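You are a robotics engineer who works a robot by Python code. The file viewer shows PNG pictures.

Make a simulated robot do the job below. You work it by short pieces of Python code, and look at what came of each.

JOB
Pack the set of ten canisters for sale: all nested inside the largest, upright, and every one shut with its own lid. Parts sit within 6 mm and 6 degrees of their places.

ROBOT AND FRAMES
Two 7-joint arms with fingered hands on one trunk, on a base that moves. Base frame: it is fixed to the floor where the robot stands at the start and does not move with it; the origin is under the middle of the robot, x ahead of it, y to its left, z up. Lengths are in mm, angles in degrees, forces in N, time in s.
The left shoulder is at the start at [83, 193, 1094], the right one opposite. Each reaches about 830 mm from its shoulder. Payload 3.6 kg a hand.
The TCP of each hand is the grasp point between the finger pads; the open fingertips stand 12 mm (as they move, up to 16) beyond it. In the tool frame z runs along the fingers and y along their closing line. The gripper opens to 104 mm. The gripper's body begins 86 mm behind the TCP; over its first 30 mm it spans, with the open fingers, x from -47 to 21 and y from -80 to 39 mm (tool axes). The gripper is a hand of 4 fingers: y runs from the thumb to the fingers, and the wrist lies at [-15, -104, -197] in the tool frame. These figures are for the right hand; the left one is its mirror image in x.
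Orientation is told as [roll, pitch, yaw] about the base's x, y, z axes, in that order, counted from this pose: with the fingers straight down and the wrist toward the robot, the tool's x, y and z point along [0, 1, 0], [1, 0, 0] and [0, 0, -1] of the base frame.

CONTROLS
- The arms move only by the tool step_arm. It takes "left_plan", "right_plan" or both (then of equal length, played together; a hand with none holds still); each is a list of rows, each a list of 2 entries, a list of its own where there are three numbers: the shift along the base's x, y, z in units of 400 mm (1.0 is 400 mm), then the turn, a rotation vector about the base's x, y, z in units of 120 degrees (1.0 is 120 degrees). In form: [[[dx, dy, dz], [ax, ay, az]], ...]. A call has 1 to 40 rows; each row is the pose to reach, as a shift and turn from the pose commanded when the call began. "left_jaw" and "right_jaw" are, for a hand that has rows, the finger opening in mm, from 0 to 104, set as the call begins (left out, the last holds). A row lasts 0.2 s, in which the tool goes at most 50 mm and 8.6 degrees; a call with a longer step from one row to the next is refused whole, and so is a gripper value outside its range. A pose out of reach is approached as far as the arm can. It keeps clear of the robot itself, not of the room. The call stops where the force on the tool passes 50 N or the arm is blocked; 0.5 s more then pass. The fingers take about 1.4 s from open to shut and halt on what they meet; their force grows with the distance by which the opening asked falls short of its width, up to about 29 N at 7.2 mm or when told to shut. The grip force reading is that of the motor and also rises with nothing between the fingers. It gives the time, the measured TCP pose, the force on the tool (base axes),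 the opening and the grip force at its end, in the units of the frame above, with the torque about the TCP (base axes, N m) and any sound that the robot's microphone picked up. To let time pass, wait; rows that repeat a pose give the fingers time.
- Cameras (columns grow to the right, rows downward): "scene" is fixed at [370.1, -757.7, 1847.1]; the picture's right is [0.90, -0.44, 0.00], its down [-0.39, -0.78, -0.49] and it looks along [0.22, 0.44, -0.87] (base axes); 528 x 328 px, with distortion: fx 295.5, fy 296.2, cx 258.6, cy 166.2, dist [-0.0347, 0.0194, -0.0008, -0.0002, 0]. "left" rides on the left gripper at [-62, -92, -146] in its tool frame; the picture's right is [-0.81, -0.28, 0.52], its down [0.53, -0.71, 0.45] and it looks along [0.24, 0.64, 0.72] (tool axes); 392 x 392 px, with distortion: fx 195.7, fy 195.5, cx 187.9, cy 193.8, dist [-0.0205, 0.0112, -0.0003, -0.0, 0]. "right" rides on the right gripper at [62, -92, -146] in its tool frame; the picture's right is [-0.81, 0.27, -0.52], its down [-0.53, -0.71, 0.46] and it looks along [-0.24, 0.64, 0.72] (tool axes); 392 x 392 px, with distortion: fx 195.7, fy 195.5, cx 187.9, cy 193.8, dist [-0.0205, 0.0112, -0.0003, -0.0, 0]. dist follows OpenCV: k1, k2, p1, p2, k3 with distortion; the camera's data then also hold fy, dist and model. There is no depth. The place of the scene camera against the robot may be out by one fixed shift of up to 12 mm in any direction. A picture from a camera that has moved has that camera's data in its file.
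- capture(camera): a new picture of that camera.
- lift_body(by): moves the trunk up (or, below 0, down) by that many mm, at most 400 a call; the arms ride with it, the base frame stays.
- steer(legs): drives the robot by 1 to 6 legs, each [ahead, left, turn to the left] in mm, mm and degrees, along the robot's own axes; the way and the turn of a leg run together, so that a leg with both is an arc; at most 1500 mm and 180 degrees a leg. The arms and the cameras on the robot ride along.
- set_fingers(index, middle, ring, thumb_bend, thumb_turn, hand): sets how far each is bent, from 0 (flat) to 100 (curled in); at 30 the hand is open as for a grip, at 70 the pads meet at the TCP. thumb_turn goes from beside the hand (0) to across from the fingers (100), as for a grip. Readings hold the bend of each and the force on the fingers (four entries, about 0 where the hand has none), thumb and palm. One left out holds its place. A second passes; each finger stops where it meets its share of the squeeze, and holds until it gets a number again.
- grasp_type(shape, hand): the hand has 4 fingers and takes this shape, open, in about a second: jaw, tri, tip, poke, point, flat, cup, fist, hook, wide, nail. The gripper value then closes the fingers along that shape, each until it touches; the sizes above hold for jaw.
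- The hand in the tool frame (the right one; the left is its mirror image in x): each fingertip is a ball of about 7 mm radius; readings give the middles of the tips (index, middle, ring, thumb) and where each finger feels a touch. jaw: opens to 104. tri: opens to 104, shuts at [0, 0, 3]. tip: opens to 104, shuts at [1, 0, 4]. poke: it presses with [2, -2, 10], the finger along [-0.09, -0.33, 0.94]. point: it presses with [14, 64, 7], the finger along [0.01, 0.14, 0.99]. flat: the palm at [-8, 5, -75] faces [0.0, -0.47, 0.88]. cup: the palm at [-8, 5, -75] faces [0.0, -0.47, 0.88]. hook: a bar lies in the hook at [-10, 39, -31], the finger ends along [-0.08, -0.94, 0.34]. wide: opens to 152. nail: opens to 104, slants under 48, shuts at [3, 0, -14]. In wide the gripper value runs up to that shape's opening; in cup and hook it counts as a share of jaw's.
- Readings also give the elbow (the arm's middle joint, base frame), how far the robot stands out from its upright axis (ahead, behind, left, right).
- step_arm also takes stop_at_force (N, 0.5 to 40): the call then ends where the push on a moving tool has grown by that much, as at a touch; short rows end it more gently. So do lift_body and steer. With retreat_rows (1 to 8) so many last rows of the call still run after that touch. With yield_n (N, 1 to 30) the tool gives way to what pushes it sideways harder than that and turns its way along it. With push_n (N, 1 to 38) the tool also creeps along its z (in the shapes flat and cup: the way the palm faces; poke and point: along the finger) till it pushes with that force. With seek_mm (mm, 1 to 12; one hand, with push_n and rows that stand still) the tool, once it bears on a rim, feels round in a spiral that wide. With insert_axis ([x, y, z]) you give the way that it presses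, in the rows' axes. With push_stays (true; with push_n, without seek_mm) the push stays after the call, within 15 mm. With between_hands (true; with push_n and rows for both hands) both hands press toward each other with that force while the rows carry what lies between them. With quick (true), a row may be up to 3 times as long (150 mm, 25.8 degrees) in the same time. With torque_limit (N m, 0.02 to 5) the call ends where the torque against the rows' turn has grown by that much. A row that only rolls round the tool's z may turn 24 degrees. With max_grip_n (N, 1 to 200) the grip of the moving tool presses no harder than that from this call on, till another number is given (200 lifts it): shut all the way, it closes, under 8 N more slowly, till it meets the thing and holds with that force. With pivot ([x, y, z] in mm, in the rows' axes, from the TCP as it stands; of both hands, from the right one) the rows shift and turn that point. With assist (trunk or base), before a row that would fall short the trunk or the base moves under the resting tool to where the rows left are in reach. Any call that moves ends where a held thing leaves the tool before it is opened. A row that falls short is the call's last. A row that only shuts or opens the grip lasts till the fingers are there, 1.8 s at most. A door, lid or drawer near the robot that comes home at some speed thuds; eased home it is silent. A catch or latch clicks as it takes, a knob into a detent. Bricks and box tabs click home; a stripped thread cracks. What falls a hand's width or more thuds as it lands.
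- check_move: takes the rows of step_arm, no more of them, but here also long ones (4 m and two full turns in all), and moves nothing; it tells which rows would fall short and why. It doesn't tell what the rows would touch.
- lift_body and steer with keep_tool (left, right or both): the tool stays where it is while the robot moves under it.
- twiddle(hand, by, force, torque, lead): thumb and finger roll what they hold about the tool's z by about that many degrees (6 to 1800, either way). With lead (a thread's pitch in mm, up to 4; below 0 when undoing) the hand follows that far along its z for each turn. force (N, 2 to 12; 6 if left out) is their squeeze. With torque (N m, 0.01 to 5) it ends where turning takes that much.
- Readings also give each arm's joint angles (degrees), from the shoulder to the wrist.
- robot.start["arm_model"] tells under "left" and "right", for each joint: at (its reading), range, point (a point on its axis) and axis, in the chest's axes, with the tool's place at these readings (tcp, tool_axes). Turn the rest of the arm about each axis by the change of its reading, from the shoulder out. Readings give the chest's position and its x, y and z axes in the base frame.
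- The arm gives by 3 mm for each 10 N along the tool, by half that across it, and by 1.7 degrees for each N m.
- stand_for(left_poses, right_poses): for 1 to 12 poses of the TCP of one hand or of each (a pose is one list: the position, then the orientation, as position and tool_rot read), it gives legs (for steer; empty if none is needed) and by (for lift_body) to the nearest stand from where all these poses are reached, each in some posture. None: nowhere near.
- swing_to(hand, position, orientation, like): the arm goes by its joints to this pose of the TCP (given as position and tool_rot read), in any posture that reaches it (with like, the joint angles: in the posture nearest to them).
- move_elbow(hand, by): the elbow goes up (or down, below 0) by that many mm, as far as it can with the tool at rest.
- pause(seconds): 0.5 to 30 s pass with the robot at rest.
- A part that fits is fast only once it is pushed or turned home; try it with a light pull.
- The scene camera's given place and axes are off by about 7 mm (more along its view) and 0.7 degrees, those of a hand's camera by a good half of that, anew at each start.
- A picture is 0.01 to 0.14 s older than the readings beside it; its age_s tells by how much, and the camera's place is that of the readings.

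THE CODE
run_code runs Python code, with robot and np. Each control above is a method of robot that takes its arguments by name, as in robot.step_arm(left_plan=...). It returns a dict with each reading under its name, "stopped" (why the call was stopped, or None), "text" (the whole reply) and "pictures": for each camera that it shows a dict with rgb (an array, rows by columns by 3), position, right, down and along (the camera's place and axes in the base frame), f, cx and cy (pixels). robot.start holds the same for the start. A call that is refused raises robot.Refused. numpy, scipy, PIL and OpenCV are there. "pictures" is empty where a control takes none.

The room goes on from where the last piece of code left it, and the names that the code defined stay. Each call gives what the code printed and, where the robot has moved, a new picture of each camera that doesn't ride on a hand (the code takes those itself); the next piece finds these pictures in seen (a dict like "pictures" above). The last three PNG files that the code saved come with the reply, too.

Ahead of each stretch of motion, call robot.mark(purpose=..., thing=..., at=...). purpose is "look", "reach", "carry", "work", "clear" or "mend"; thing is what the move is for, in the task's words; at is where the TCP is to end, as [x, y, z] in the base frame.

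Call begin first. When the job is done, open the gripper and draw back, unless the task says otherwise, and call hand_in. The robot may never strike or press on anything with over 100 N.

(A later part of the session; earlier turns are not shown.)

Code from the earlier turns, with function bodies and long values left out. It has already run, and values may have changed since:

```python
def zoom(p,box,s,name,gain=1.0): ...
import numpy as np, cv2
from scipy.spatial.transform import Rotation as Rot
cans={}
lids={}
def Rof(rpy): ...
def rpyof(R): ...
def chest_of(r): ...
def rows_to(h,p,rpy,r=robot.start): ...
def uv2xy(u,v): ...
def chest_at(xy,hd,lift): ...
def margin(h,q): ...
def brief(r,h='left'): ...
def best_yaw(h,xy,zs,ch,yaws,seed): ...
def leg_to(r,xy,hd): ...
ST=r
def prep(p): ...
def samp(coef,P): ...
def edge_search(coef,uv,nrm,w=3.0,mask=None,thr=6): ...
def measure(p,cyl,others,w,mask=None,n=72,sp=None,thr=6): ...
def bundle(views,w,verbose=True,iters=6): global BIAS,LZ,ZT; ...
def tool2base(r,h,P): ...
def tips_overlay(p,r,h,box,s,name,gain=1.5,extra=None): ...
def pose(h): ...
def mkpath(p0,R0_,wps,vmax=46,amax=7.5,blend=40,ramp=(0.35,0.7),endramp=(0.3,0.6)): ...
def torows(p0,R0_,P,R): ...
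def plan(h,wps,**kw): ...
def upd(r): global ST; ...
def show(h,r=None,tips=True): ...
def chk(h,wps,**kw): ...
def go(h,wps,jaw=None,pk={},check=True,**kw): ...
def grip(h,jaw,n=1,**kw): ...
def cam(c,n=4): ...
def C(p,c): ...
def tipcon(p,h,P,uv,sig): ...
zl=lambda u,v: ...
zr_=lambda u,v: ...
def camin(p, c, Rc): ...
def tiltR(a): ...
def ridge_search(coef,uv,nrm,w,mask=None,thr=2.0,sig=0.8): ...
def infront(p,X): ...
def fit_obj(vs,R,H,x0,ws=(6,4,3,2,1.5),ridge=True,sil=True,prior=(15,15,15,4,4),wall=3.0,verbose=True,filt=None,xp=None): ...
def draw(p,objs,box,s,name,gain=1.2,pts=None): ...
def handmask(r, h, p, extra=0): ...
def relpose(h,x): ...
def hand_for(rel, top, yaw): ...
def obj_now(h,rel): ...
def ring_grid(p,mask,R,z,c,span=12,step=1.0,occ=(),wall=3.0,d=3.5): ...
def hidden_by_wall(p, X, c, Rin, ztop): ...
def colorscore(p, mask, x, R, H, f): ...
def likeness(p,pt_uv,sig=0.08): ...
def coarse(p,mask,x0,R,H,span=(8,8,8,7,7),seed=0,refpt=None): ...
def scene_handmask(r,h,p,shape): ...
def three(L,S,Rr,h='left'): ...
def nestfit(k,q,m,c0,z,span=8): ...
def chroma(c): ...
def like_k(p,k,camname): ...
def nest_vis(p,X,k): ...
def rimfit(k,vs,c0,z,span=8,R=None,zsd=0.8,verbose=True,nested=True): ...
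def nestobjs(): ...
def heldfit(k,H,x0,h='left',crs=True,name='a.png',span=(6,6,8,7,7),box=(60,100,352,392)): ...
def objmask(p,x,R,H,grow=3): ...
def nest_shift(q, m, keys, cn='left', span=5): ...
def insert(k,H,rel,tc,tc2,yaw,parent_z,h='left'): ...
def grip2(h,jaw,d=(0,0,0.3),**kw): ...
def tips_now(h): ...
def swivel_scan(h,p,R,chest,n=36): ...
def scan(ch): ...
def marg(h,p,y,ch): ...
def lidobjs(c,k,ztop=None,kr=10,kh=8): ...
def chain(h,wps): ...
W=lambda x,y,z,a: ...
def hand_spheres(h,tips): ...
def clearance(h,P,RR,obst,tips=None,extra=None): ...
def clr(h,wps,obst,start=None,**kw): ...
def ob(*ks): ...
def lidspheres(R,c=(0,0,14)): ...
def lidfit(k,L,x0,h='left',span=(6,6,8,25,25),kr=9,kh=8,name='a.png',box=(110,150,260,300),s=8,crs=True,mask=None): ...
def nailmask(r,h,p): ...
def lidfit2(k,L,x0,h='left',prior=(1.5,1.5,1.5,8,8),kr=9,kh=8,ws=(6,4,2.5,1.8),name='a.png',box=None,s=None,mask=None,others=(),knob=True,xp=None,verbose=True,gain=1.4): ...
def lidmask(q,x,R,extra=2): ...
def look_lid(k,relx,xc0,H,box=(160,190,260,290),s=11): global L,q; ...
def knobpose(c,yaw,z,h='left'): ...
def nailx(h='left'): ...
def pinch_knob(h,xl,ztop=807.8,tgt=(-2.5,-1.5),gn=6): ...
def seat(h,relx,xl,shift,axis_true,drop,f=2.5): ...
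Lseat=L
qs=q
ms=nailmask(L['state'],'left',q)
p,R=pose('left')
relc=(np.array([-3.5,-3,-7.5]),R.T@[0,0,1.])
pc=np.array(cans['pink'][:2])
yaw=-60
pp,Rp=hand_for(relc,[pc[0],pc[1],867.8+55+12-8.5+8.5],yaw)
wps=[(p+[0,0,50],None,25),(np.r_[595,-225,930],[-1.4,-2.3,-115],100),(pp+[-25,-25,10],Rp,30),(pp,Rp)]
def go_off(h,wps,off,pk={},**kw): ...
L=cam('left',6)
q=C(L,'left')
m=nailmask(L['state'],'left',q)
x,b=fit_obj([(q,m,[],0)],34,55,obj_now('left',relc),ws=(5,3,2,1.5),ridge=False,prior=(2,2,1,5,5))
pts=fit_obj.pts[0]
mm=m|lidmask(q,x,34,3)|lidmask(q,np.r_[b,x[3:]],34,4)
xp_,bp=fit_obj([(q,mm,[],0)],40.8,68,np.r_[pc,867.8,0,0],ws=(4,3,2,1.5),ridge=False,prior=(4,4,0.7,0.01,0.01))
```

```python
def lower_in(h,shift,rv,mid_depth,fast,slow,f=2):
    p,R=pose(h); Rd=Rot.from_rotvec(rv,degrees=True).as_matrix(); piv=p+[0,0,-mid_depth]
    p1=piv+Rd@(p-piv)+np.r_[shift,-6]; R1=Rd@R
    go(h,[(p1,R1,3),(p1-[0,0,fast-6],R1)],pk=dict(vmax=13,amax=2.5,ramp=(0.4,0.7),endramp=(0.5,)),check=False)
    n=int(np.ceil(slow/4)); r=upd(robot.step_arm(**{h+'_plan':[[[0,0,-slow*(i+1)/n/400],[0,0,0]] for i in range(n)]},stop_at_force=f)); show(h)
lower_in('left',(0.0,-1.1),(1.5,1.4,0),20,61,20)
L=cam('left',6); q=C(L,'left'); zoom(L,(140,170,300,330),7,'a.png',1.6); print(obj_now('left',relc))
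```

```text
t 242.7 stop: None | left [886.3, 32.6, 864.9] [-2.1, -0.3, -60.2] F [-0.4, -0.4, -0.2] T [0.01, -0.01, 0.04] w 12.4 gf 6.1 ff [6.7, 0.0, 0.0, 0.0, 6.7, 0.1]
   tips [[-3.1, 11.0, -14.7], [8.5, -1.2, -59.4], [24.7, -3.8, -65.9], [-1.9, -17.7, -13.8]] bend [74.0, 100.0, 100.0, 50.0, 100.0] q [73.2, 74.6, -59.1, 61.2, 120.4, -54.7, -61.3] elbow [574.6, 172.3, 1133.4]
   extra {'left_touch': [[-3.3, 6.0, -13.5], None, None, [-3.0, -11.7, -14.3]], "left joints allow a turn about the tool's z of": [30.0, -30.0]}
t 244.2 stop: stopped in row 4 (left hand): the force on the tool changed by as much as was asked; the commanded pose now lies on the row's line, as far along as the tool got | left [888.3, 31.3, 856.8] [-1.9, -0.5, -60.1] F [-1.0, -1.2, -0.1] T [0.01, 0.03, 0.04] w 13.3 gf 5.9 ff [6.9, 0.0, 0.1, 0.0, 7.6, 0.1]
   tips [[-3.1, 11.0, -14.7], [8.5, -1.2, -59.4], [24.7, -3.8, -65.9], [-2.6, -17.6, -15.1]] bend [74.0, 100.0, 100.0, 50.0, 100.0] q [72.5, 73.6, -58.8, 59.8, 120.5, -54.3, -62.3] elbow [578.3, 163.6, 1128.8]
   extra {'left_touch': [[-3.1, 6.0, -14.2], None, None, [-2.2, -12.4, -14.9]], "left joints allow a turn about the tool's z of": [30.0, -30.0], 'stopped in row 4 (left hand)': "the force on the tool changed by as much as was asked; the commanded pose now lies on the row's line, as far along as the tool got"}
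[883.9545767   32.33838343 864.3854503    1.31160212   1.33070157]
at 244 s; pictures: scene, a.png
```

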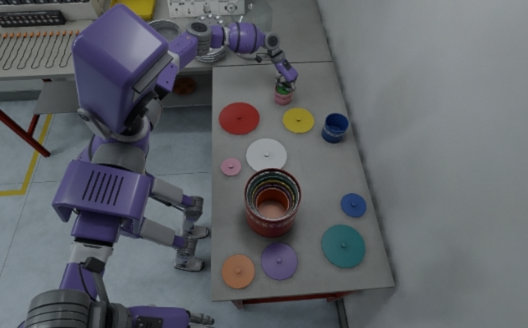

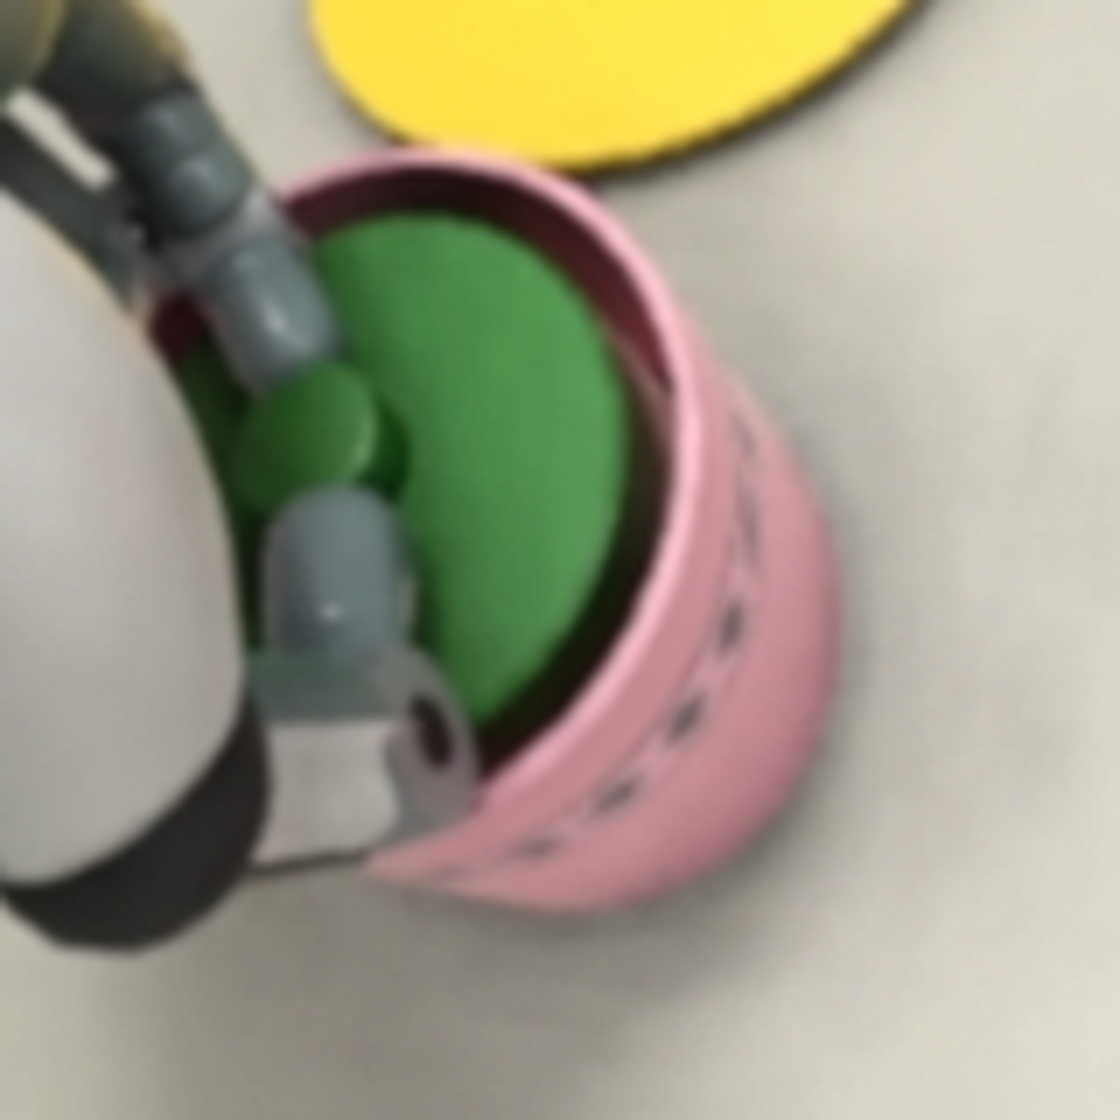

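```python
p,R=pose('left')
pk_,Rk=knobpose(lids['pink'],-115,845)
def rel_open(h,thing,jaw=28.0,up=(1.0,2.0)):
    p,R=pose(h); robot.mark(purpose='clear',thing=thing,at=(p+[0,0,up[-1]]).round().tolist())
    r=upd(robot.step_arm(**{h+'_plan':[[[0,0,u/400],[0,0,0]] for u in up],h+'_jaw':jaw})); show(h)
wps=[(p+[0,0,45],None,30),(np.r_[800,-50,915],[0,0,-75],60),(pk_+[25,25,35],Rk,40),(pk_,Rk)]
print(chk('left',wps+[(pk_-[0,0,46],Rk)])); clr('left',wps,ob('red','pink'),extra=nailx())
rel_open('left','green canister in the pink canister')
L=cam('left',6); q=C(L,'left'); m=nailmask(L['state'],'left',q)
xp_=rimfit('pink',[(q,m,'left')],[883.4,32.4],867.8,R=40.8,nested=False,span=4)
xg=rimfit('green',[(q,m,'left')],[884,32.4],858.1,nested=False,span=6)
draw(q,[(np.r_[xp_,0,0],40.8,1),(np.r_[xg,0,0],34,1)],(140,170,300,330),7,'a.png',gain=1.6)
```

```text
every row is in reach
clearance {'red': (104.3, 50, [34.0, 26.0, -72.0]), 'pink': (1.1, 0, [-3.0, 11.0, -15.0])}
t 245.2 stop: None | left [887.5, 32.4, 858.1] [-1.9, -0.5, -60.1] F [-0.1, 0.2, -0.8] T [-0.03, 0.04, -0.02] w 21.3 gf 0.1 ff [0.2, 0.1, 0.0, 0.1, 0.1, 0.0]
   tips [[-2.8, 14.8, -12.5], [8.5, -1.2, -59.4], [24.7, -3.8, -65.9], [-0.7, -22.1, -15.2]] bend [73.0, 100.0, 100.0, 50.0, 100.0] q [72.7, 73.6, -58.7, 59.7, 120.4, -54.6, -62.3] elbow [574.7, 166.8, 1130.9]
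   extra {"left joints allow a turn about the tool's z of": [30.0, -30.0]}
pink [880.9  33.9 867.5] grid [880.4  33.9] 23.2 n 34 med 0.34
green [885.2  34.3 857. ] grid [884.   35.4] 52.3 n 61 med 0.22
at 245 s; pictures: scene, a.png
```

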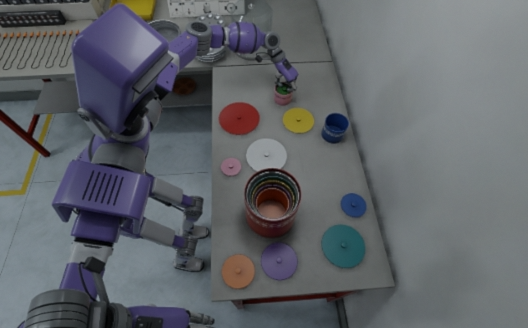

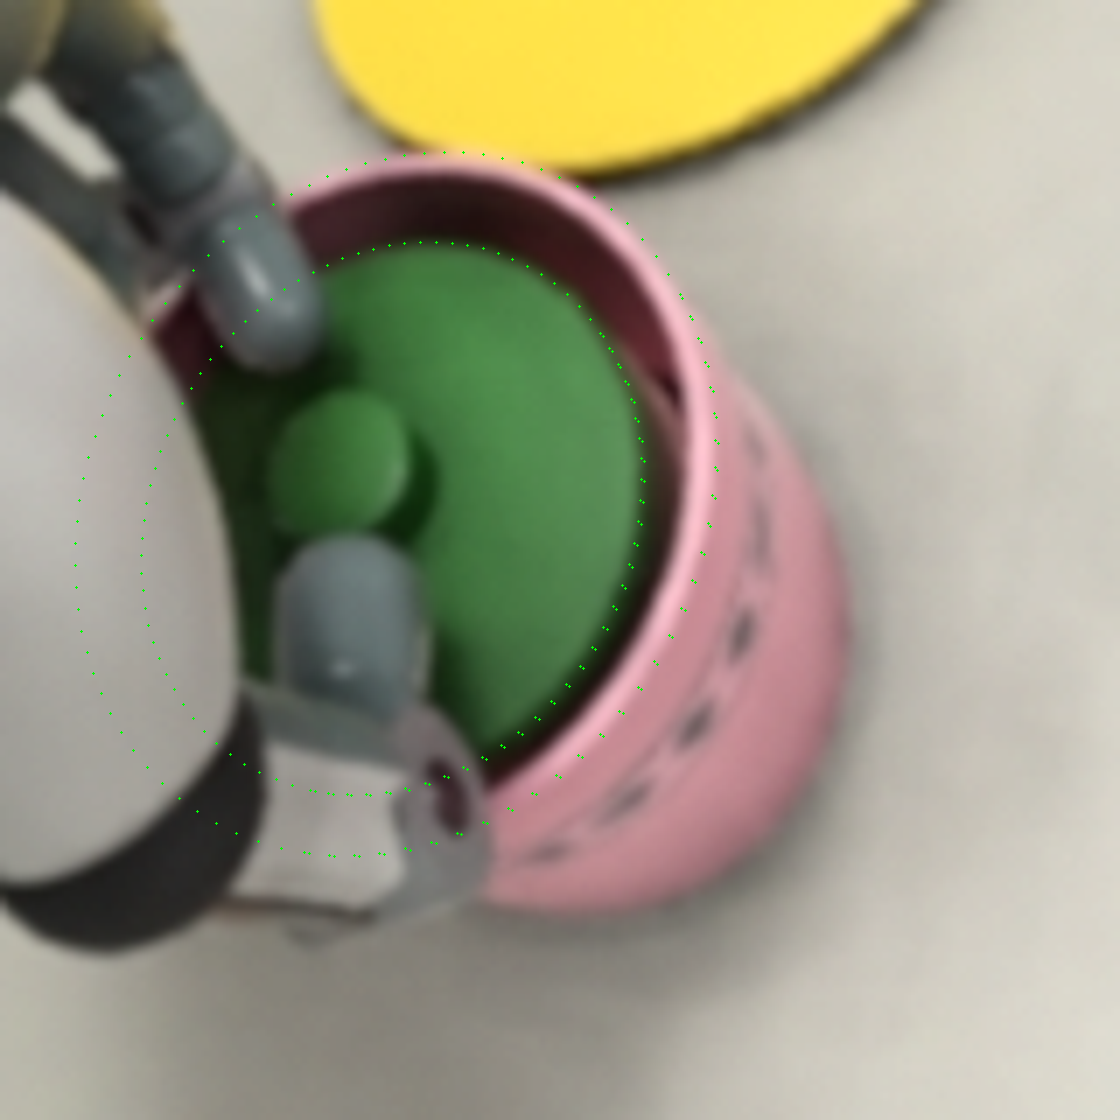

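```python
cans['pink'][0],cans['pink'][1]=882.0,33.3
p,R=pose('left'); wps[0]=(p+[0,0,45],None,30)
robot.mark(purpose='reach',thing='pink lid',at=[round(pk_[0]),round(pk_[1]),801])
r=go('left',wps,pk=dict(vmax=44,ramp=(0.3,0.6),endramp=(0.25,0.5,0.8)))
L=cam('left',6); q=C(L,'left')
x,_=lidfit2('pink',L,np.r_[lids['pink'][:2],807.8,0,0],name='a.png',prior=(4,4,0.5,0.01,0.01),kr=9.3,kh=9.3,gain=1.3)
```

```text
t 248.5 stop: None | left [529.0, -199.5, 845.7] [-0.3, 0.1, -114.9] F [1.0, 0.1, 0.6] T [-0.01, 0.01, 0.01] w 27.5 gf 0.1 ff [0.1, 0.0, 0.0, 0.1, 0.0, 0.1]
   tips [[-2.7, 21.2, -14.0], [8.2, -4.3, -47.0], [24.9, -6.3, -55.0], [-1.9, -22.0, -15.2]] bend [71.0, 93.0, 95.0, 50.0, 100.0] q [64.5, 72.6, -69.3, 134.4, 79.2, -47.1, -33.1] elbow [568.3, 169.5, 1108.1]
   extra {"left joints allow a turn about the tool's z of": [220.0, -30.0]}
pink lid [ 527.2 -198.   807.3    0.    -0. ] n 134 med 0.15 sd [0.12 0.19 0.36 0.01 0.01] rel [-2.1 -0.5 38.4] [-0.005 -0.002 -1.   ]
at 249 s; pictures: scene, a.png
```

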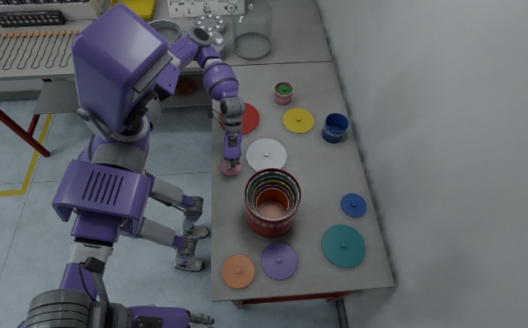

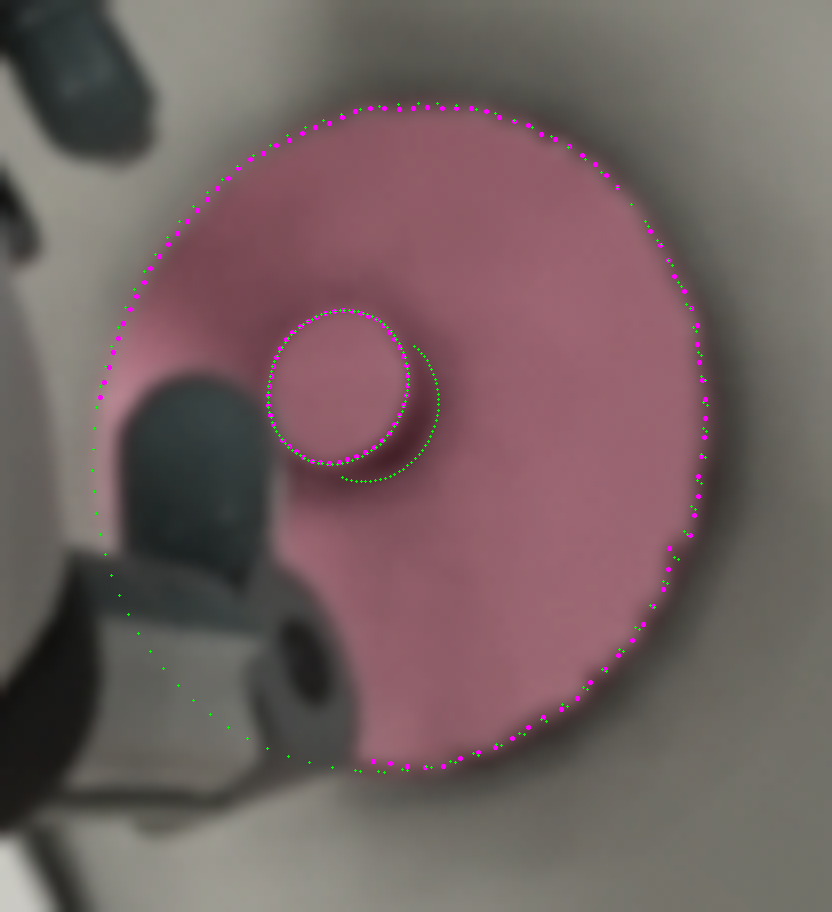

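```python
def toolfromcam(L,h):
    R=Rof(L['state'][h+'_tool_rot']); sx=1 if h=='left' else -1
    return L['position']-R@np.array([-62.*sx,-92,-146]),R
for LL in (L,Lseat): print(toolfromcam(LL,'left')[0]-np.array(LL['state']['left_position']))
pinch_knob('left',x,gn=7)
L=cam('left',6); q=C(L,'left'); print(toolfromcam(L,'left')[0]-np.array(L['state']['left_position']))
xl,relp=lidfit2('pink',L,np.r_[x[:3],0,0],name='a.png',prior=(3,3,1,3,3),kr=9.3,kh=9.3,gain=1.5); Lpick=L; relpick=relp
```

```text
[-0.58514371  0.50171815 -0.38297577]
[-0.55218454  0.93631708 -2.86028411]
t 249.7 stop: None | left [528.4, -200.4, 805.8] [0.2, -0.1, -114.9] F [0.8, 0.5, 0.3] T [-0.01, -0.02, 0.01] w 27.5 gf 0.1 ff [0.0, 0.1, 0.0, 0.1, 0.0, 0.1]
   tips [[-2.7, 21.2, -14.0], [8.2, -4.3, -47.0], [24.9, -6.3, -55.0], [-1.9, -22.0, -15.2]] bend [71.0, 93.0, 95.0, 50.0, 100.0] q [60.4, 69.8, -71.6, 129.7, 74.9, -43.3, -35.5] elbow [562.4, 164.6, 1088.1]
   extra {"left joints allow a turn about the tool's z of": [230.0, -50.0]}
t 251.0 stop: stopped in row 4 (left hand): the force on the tool changed by as much as was asked; the commanded pose now lies on the row's line, as far along as the tool got | left [529.2, -200.4, 800.5] [0.2, -0.1, -114.9] F [0.4, 0.1, 0.1] T [-0.02, 0.02, 0.02] w 27.9 gf 0.0 ff [1.1, 0.1, 0.0, 0.0, 0.0, 0.0]
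   extra {'left_touch': [[-6.4, 17.3, -7.6], None, None, None], "left joints allow a turn about the tool's z of": [220.0, -60.0], 'stopped in row 4 (left hand)': "the force on the tool changed by as much as was asked; the commanded pose now lies on the row's line, as far along as the tool got"}
t 253.1 stop: None | left [529.1, -200.3, 800.4] [0.2, -0.2, -114.9] F [0.1, 0.4, 2.6] T [-0.05, 0.02, -0.05] w 11.9 gf 6.5 ff [10.8, 0.0, 0.0, 0.0, 10.1, 0.0]
   tips [[-2.5, 11.7, -13.9], [8.0, -4.5, -55.6], [25.6, -5.7, -63.7], [-4.2, -17.2, -14.7]] bend [74.0, 99.0, 100.0, 50.0, 100.0] q [59.9, 69.5, -71.8, 128.9, 74.8, -42.7, -36.3] elbow [561.7, 160.6, 1089.0]
   extra {'left_mean force': [0.36, 0.88, 3.57], 'left_touch': [[-4.3, 8.1, -10.7], None, None, [-2.0, -11.4, -13.9]], 'right_mean force': [-0.29, 0.34, -0.06], "left joints allow a turn about the tool's z of": [220.0, -60.0]}
[-1.25066635 -0.32775038  0.13933796]
pink lid [ 5.258e+02 -1.981e+02  8.077e+02  7.000e-01 -5.000e-01] n 90 med 0.17 sd [0.14 0.36 0.58 0.66 0.8 ] rel [-3.9 -0.6 -7.3] [ 0.001  0.018 -1.   ]
at 253 s; pictures: scene, a.png
```

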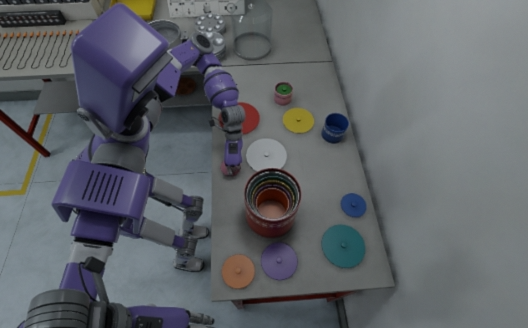

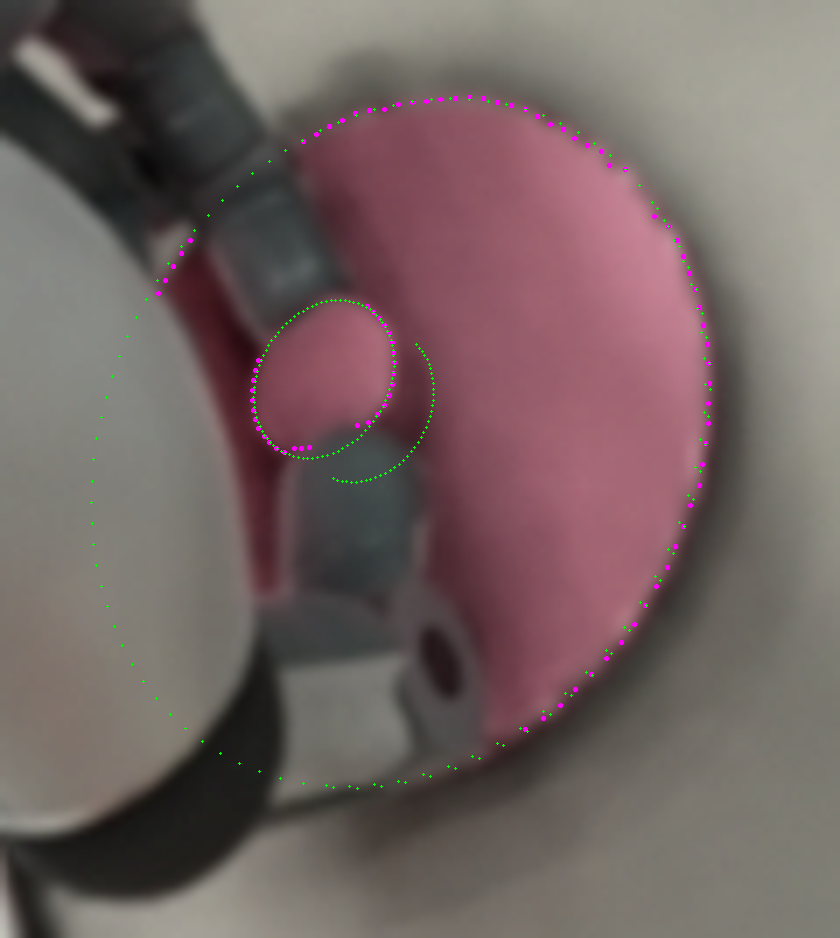

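```python
def camx(h,n=6):
    # picture whose place is the mean of its own reading and the tool's reading; the state is made to agree
    global ST
    L=cam(h,n); d=toolfromcam(L,h)[0]-np.array(L['state'][h+'_position'])
    L['position']=L['position']-d/2; L['state']=dict(L['state']); L['state'][h+'_position']=list(np.array(L['state'][h+'_position'])+d/2)
    return L
def objL(L,h,rel):
    p=np.array(L['state'][h+'_position']); R=Rof(L['state'][h+'_tool_rot']); a=R@rel[1]
    return np.r_[p+R@rel[0],np.degrees(np.arctan2(-a[1],a[2])),np.degrees(np.arctan2(a[0],a[2]))]
d=toolfromcam(Lpick,'left')[0]-np.array(Lpick['state']['left_position']); p,R=pose('left')
relp=(relpick[0]-R.T@d,np.array([-0.01,0.02,-1])/np.linalg.norm([0.01,0.02,1])); print(relp)
pc=np.array(cans['pink'][:2]); pp,Rp=hand_for(relp,[pc[0],pc[1],883],-60)
wps=[(p+[0,0,22],None,10),(p+[12,12,90],R,50),(np.r_[790,-45,910],[0,0,-75],60),(pp+[0,0,24],Rp,24),(pp,Rp)]
clr('left',wps,ob('red','pink'),extra=np.r_[nailx(),lidspheres(41,(-3,-2,-4))])
robot.mark(purpose='carry',thing='pink lid onto the pink canister',at=(pp-[0,0,12]).round().tolist())
r=go('left',wps,pk=dict(vmax=40,ramp=(0.2,0.25,0.45,0.7),endramp=(0.2,0.4,0.7)))
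L=camx('left'); q=C(L,'left')
xl,relp=lidfit2('pink',L,objL(L,'left',relp),name='a.png',prior=(3,3,0.6,5,5),kr=9.3,kh=9.3,gain=1.3)
mm=nailmask(L['state'],'left',q)|lidmask(q,xl,41,3)
xc,bg=fit_obj([(q,mm,[],0)],40.8,68,np.r_[pc,867.8,0,0],ws=(4,3,2,1.5),ridge=False,prior=(4,4,0.7,0.01,0.01))
draw(q,[(xc,40.8,68),(xl,41,3)],(140,170,290,320),8,'b.png',gain=1.4,pts=fit_obj.pts[0]); print('offset',(xl[:3]-xc[:3]).round(1))
```

```text
(array([-2.9297554 , -1.44462898, -7.17471775]), array([-0.0099975 ,  0.019995  , -0.99975009]))
clearance {'red': (103.3, 1, [34.0, 26.0, -72.0]), 'pink': (7.0, 53, [11.0, -36.0, -4.0])}
t 256.9 stop: None | left [885.1, 34.6, 875.8] [-0.4, -1.0, -60.1] F [0.2, -0.3, -0.5] T [0.02, -0.01, -0.02] w 11.3 gf 6.8 ff [8.5, 0.1, 0.0, 0.0, 8.7, 0.0]
   tips [[-3.8, 11.7, -13.3], [8.6, -3.1, -57.6], [25.2, -4.5, -66.5], [-2.0, -16.9, -15.0]] bend [74.0, 100.0, 100.0, 50.0, 100.0] q [72.2, 77.0, -57.8, 64.9, 119.9, -53.2, -60.1] elbow [567.4, 180.2, 1141.9]
   extra {'left_touch': [[-2.7, 6.4, -13.0], None, None, [-3.0, -10.4, -14.4]], "left joints allow a turn about the tool's z of": [30.0, -30.0]}
pink lid [881.7  34.7 883.4   1.   -1.8] n 87 med 0.17 sd [0.27 0.22 0.44 0.68 0.77] rel [-2.8 -1.5 -7.2] [-0.043  0.017 -0.999]
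top [882.6  34.8 867.8] tilt [-0.  0.] bottom [882.6  34.8 799.8] n 39 med 0.14 sd [0.22 0.21 0.68 0.01 0.01]
offset [-0.9 -0.1 15.6]
at 257 s; pictures: scene, a.png, b.png
```

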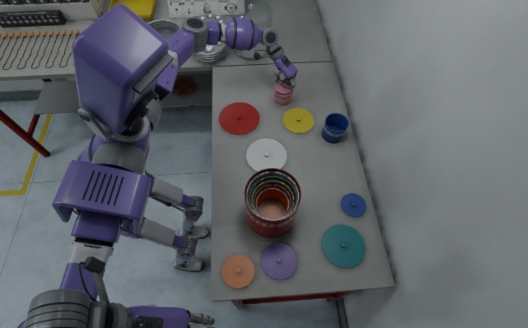

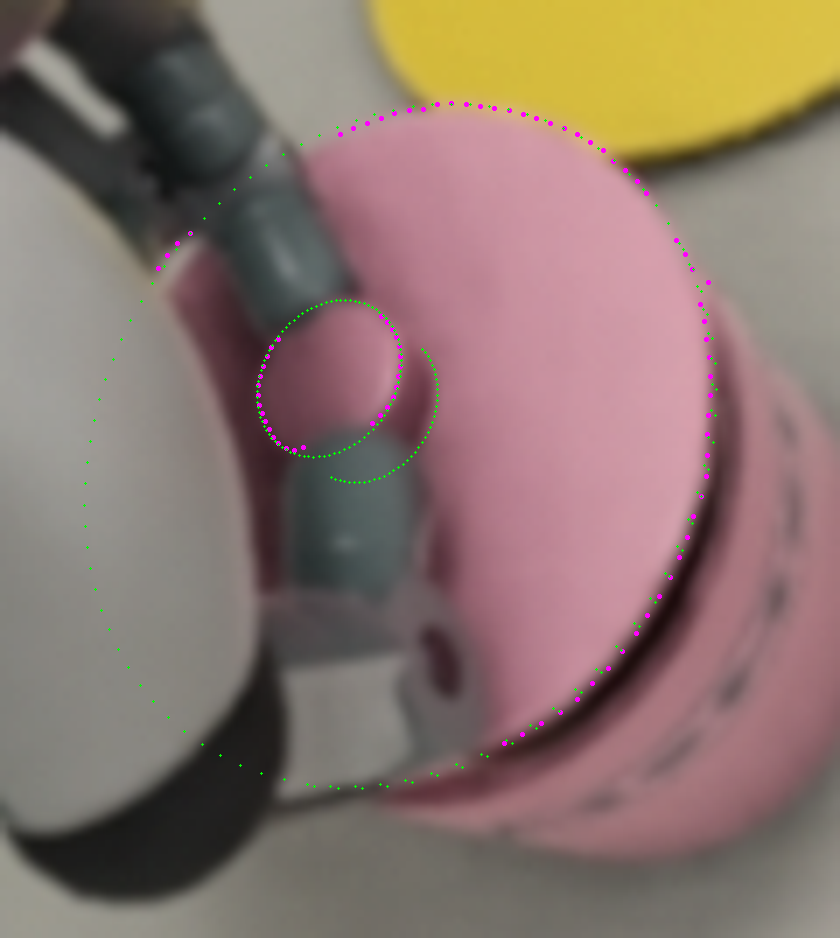

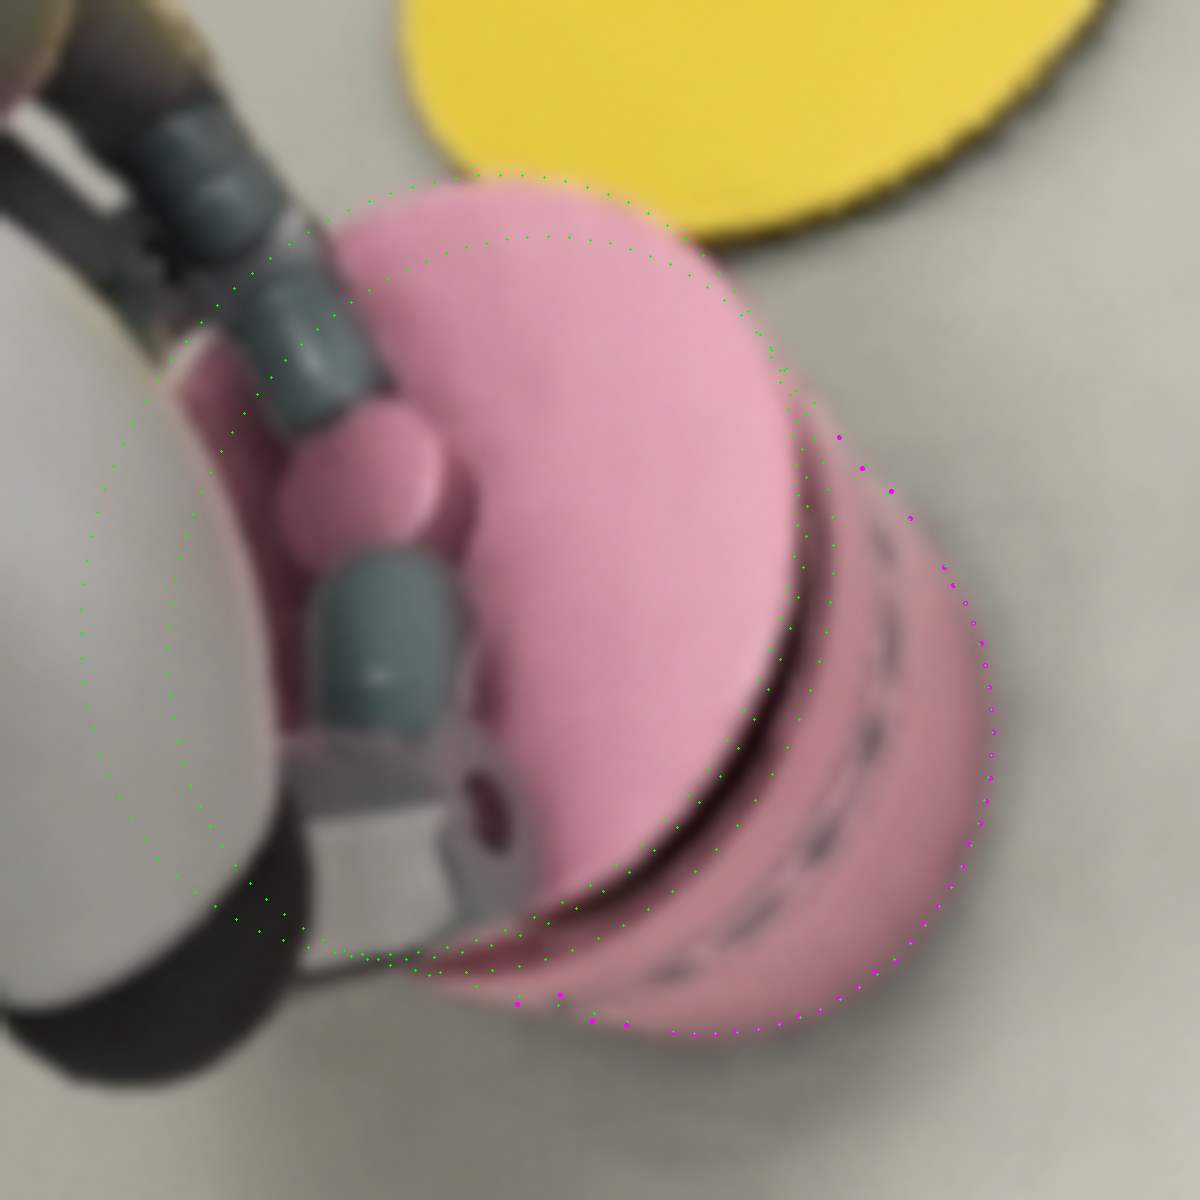

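```python
seat('left',relp,xl,(0.3,1.0),(-0.038,0.005,-1),17)
L=camx('left'); q=C(L,'left'); print(objL(L,'left',relp))
zoom(L,(140,170,290,320),8,'b.png',1.4)
```

```text
t 258.9 stop: stopped in row 7 (left hand): the force on the tool changed by as much as was asked; the commanded pose now lies on the row's line, as far along as the tool got | left [885.9, 33.9, 865.5] [-2.1, -0.4, -60.1] F [0.0, -0.6, 0.1] T [0.03, -0.01, -0.02] w 12.2 gf 7.1 ff [9.3, 0.0, 0.0, 0.0, 9.7, 0.0]
   tips [[-3.1, 11.5, -13.5], [8.6, -3.1, -57.6], [25.2, -4.5, -66.5], [-1.7, -17.1, -14.8]] bend [74.0, 100.0, 100.0, 50.0, 100.0] q [72.4, 74.6, -57.5, 61.1, 119.7, -55.4, -61.1] elbow [573.2, 172.7, 1131.3]
   extra {'left_touch': [[-4.4, 7.2, -11.7], None, None, [-2.0, -11.5, -14.4]], "left joints allow a turn about the tool's z of": [30.0, -30.0], 'stopped in row 7 (left hand)': "the force on the tool changed by as much as was asked; the commanded pose now lies on the row's line, as far along as the tool got"}
[ 8.82902331e+02  3.38185579e+01  8.72467586e+02  7.03580609e-01
 -4.91720164e-02]
at 259 s; pictures: scene, b.png
```

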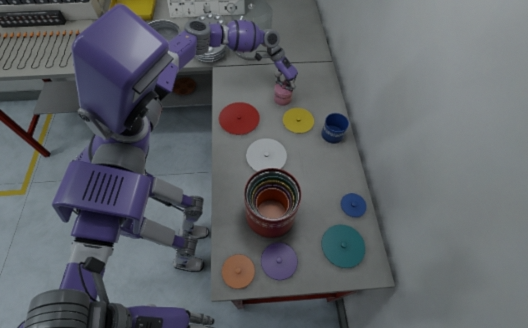

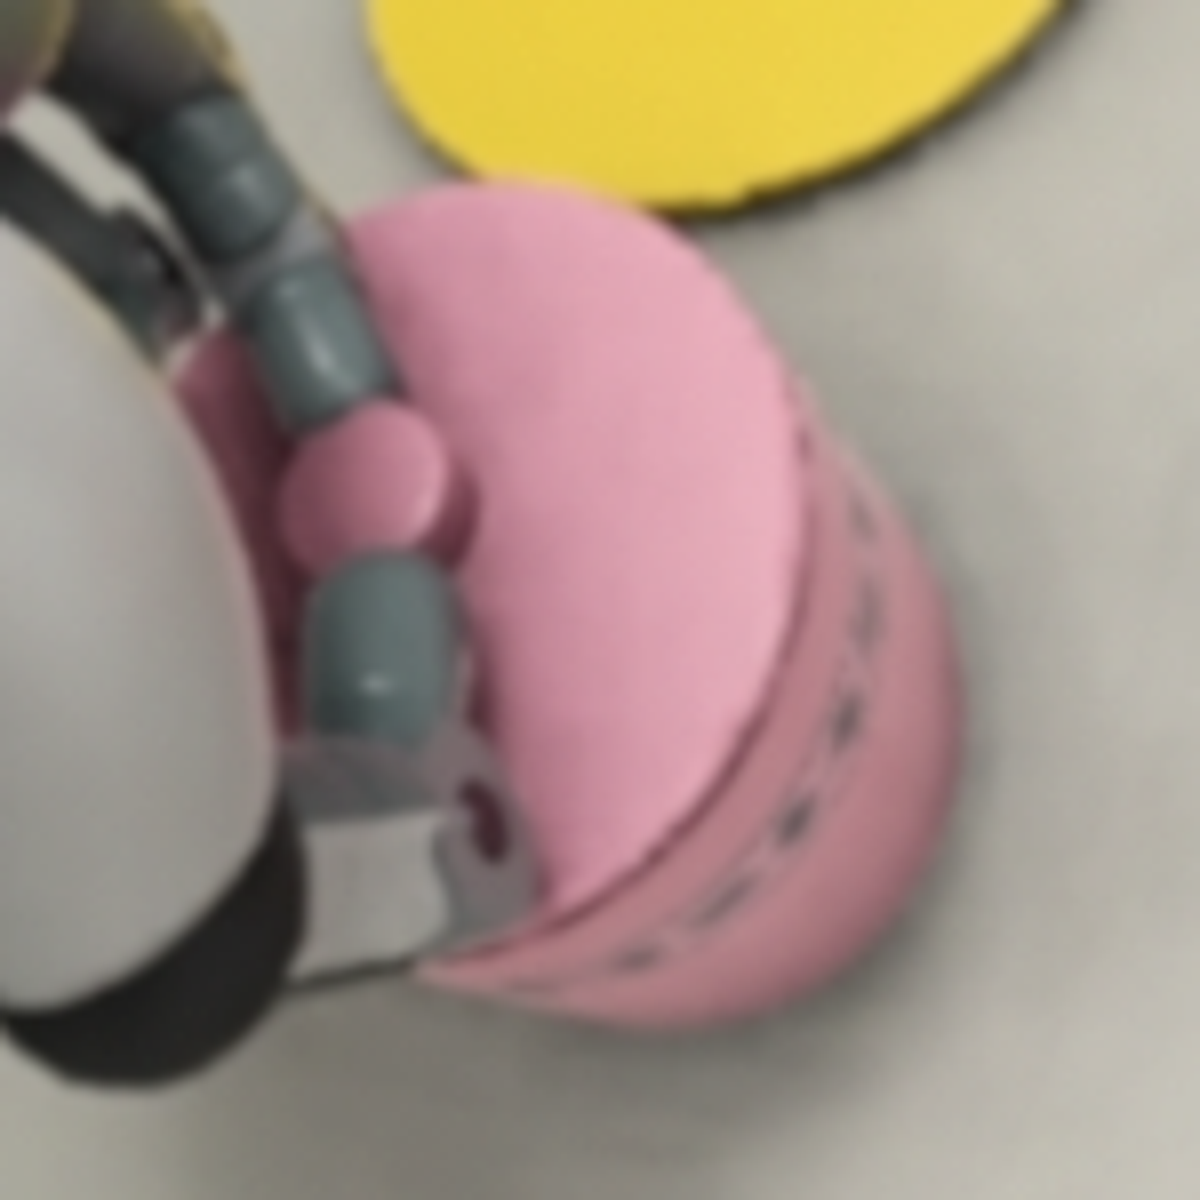

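```python
p,R=pose('left')
robot.mark(purpose='work',thing='press the pink lid home',at=(p-[0,0,2]).round().tolist())
r=upd(robot.step_arm(left_plan=[[[0,0,0],[0,0,0]]]*5,push_n=15,insert_axis=[0,0,-1])); show('left')
L=camx('left'); q=C(L,'left'); zoom(L,(140,170,290,320),8,'b.png',1.4)
Lseat=L; ms=nailmask(L['state'],'left',q)
xs,bs=fit_obj([(q,ms,[],0)],41,71.5,np.r_[882.6,34.5,871.3,0,0],ws=(3,2,1.5),ridge=False,prior=(2,2,1,5,5))
p,R=pose('left'); relc=(np.array([-3.,-2,-7.3]),R.T@[0,0,1.])
bc=np.array(cans['blue'][:2])
for yaw in (-60,-45,-30,-20):
    pp,Rp=hand_for(relc,[bc[0],bc[1],884.3+71.5+12],yaw)
    wps=[(p+[0,0,70],None,40),(pp+[-8,25,6],Rp,25),(pp,Rp)]
    print(yaw,chk('left',wps),'|',chk('left',wps+[(pp-[0,0,92],Rp)])); clr('left',wps,ob('red','blue'),extra=np.r_[nailx(),lidspheres(41,(-3,-2,60))])
```

```text
t 260.0 stop: None | left [883.9, 34.5, 863.9] [-2.0, -0.6, -60.0] F [-1.9, 0.9, 13.9] T [-0.02, 0.0, -0.03] w 13.0 gf 7.0 ff [16.5, 0.0, 0.0, 0.0, 18.4, 0.0]
   tips [[-4.2, 12.2, -13.8], [8.6, -3.1, -57.6], [25.2, -4.5, -66.5], [-1.7, -17.1, -14.8]] bend [74.0, 100.0, 100.0, 50.0, 100.0] q [71.8, 74.3, -57.2, 60.5, 120.1, -55.1, -61.7] elbow [573.3, 168.8, 1130.2]
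   extra {'left_mean force': [-0.62, 0.32, 10.5], 'left_touch': [[-4.8, 9.1, -9.3], None, None, [-1.7, -12.5, -11.7]], 'right_mean force': [-0.18, 0.09, 0.18], "left joints allow a turn about the tool's z of": [30.0, -30.0], 'heard': 'snap'}
top [882.2  35.2 871.2] tilt [-0.94 -0.64] bottom [883.   34.  799.7] n 62 med 0.15 sd [0.76 0.74 0.71 0.64 0.63]
-60 left hand would fall short: row 10 (row 10: the arm is stretched; short by 11.0 mm and 0.0 degrees; the last pose is in reach with the trunk moved by -50.0 mm; with assist the robot looks for a place from which the rows are in reach) | left hand would fall short: row 9, 10, 11, 12 (row 9: the arm is stretched; short by 10.0 mm and 0.0 degrees; the last pose is in reach with the trunk moved by -50.0 mm; with assist the robot looks for a place from which the rows are in reach)
clearance {'red': (310.9, 36, [-62.0, -92.0, -146.0]), 'blue': (10.9, 36, [31.0, -16.0, 60.0])}
-45 every row is in reach | every row is in reach
clearance {'red': (288.4, 36, [-62.0, -92.0, -146.0]), 'blue': (10.9, 36, [31.0, -16.0, 60.0])}
-30 every row is in reach | every row is in reach
clearance {'red': (270.9, 36, [-62.0, -92.0, -146.0]), 'blue': (10.9, 36, [31.0, -16.0, 60.0])}
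-20 every row is in reach | every row is in reach
clearance {'red': (263.0, 36, [-62.0, -92.0, -146.0]), 'blue': (10.9, 36, [31.0, -16.0, 60.0])}
at 260 s; pictures: scene, b.png
```

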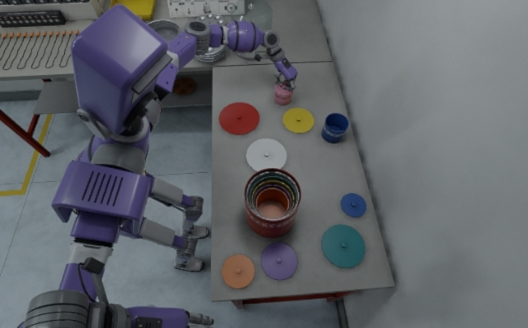

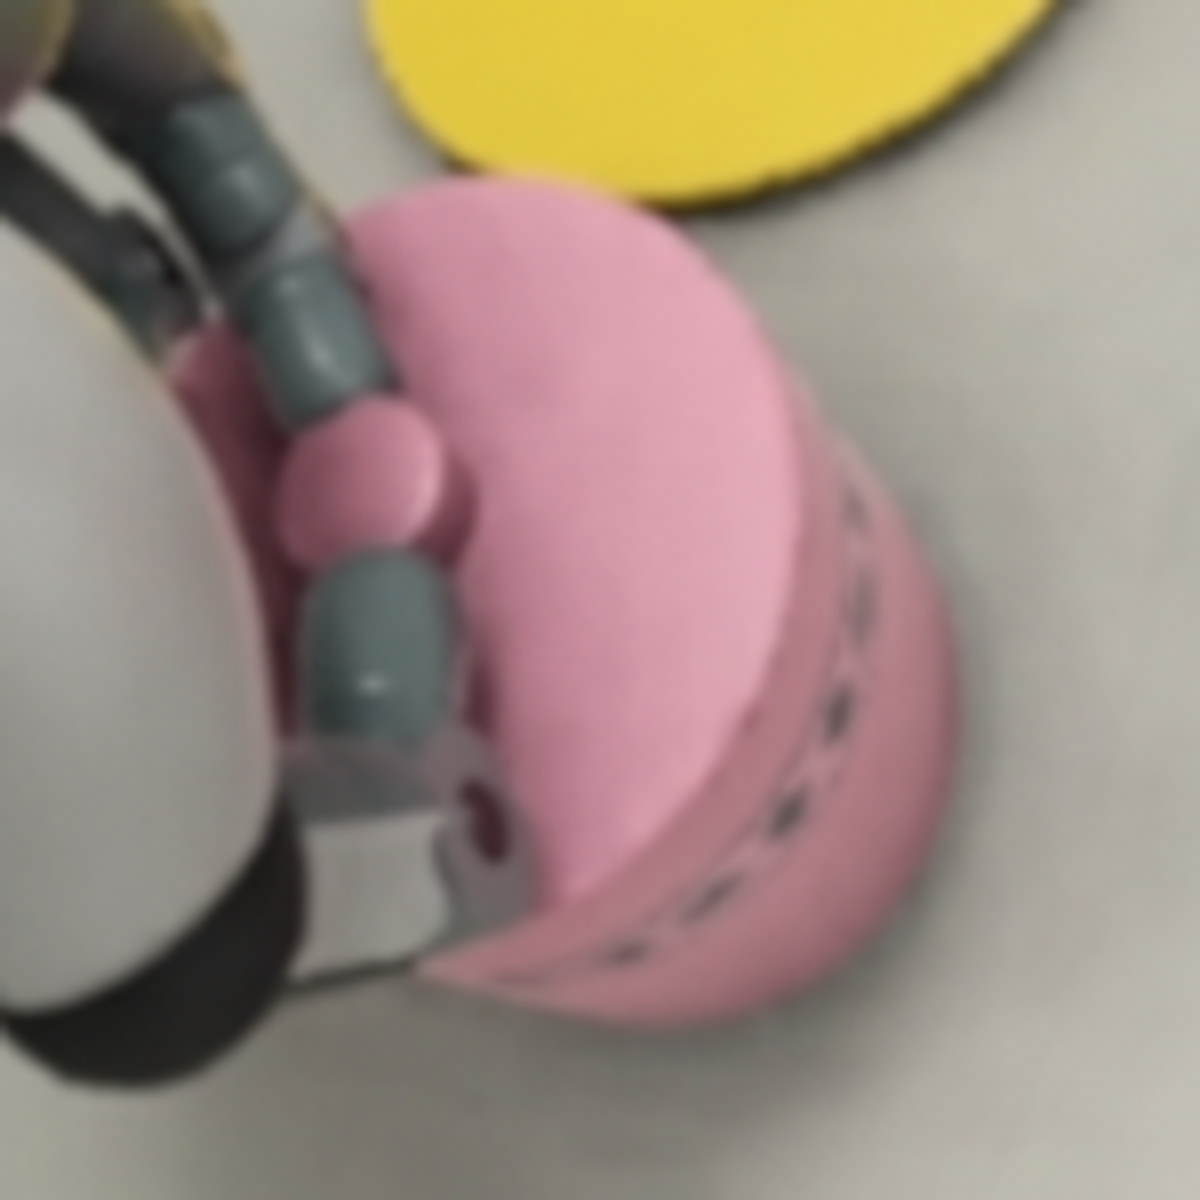

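```python
yaw=-30; pp,Rp=hand_for(relc,[bc[0],bc[1],884.3+71.5+12],yaw)
wps=[(p+[0,0,70],None,40),(pp+[-8,25,8],Rp,25),(pp,Rp)]
robot.mark(purpose='carry',thing='shut pink canister into the blue canister',at=(pp-[0,0,90]).round().tolist())
r=go_off('left',wps,[0,0,-7],pk=dict(vmax=32,ramp=(0.2,0.2,0.35,0.55,0.8),endramp=(0.2,0.4,0.7)))
L=camx('left'); q=C(L,'left'); m=nailmask(L['state'],'left',q)
x,b=fit_obj([(q,m,[],0)],41,71.5,objL(L,'left',relc),ws=(5,3,2,1.5),ridge=False,prior=(2,2,1,5,5)); pts=fit_obj.pts[0]
mm=m|lidmask(q,x,41,3)|lidmask(q,np.r_[b,x[3:]],41,4)
xb,bp=fit_obj([(q,mm,[],0)],47.8,84.5,np.r_[bc,884.3,0,0],ws=(4,3,2,1.5),ridge=False,prior=(4,4,0.7,0.01,0.01))
draw(q,[(x,41,71.5),(xb,47.8,84.5)],(140,170,310,340),7,'a.png',gain=1.6,pts=np.r_[pts,fit_obj.pts[0]])
```

```text
t 263.7 stop: None | left [986.4, -231.1, 960.0] [-2.3, -0.3, -30.2] F [-0.4, -0.2, -1.6] T [-0.01, -0.02, 0.0] w 10.9 gf 7.6 ff [8.7, 0.0, 0.1, 0.1, 8.6, 0.0]
   tips [[-3.7, 11.9, -13.1], [8.6, -3.1, -57.6], [25.2, -4.5, -66.5], [-2.4, -18.1, -14.3]] bend [74.0, 100.0, 100.0, 50.0, 100.0] q [100.6, 39.6, -63.8, 50.5, 68.2, -57.6, 7.7] elbow [659.4, -8.4, 1139.2]
   extra {'left_touch': [[-4.5, 7.0, -13.1], None, None, [-3.4, -11.1, -13.9]], "left joints allow a turn about the tool's z of": [20.0, -70.0]}
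top [ 983.7 -231.9  965.9] tilt [-1.9   0.34] bottom [ 983.3 -234.3  894.4] n 63 med 0.22 sd [0.94 0.35 0.7  0.39 0.78]
top [ 983.1 -232.4  884.1] tilt [-0.  0.] bottom [ 983.1 -232.4  799.6] n 55 med 0.17 sd [0.19 0.19 0.63 0.01 0.01]
at 264 s; pictures: scene, a.png
```

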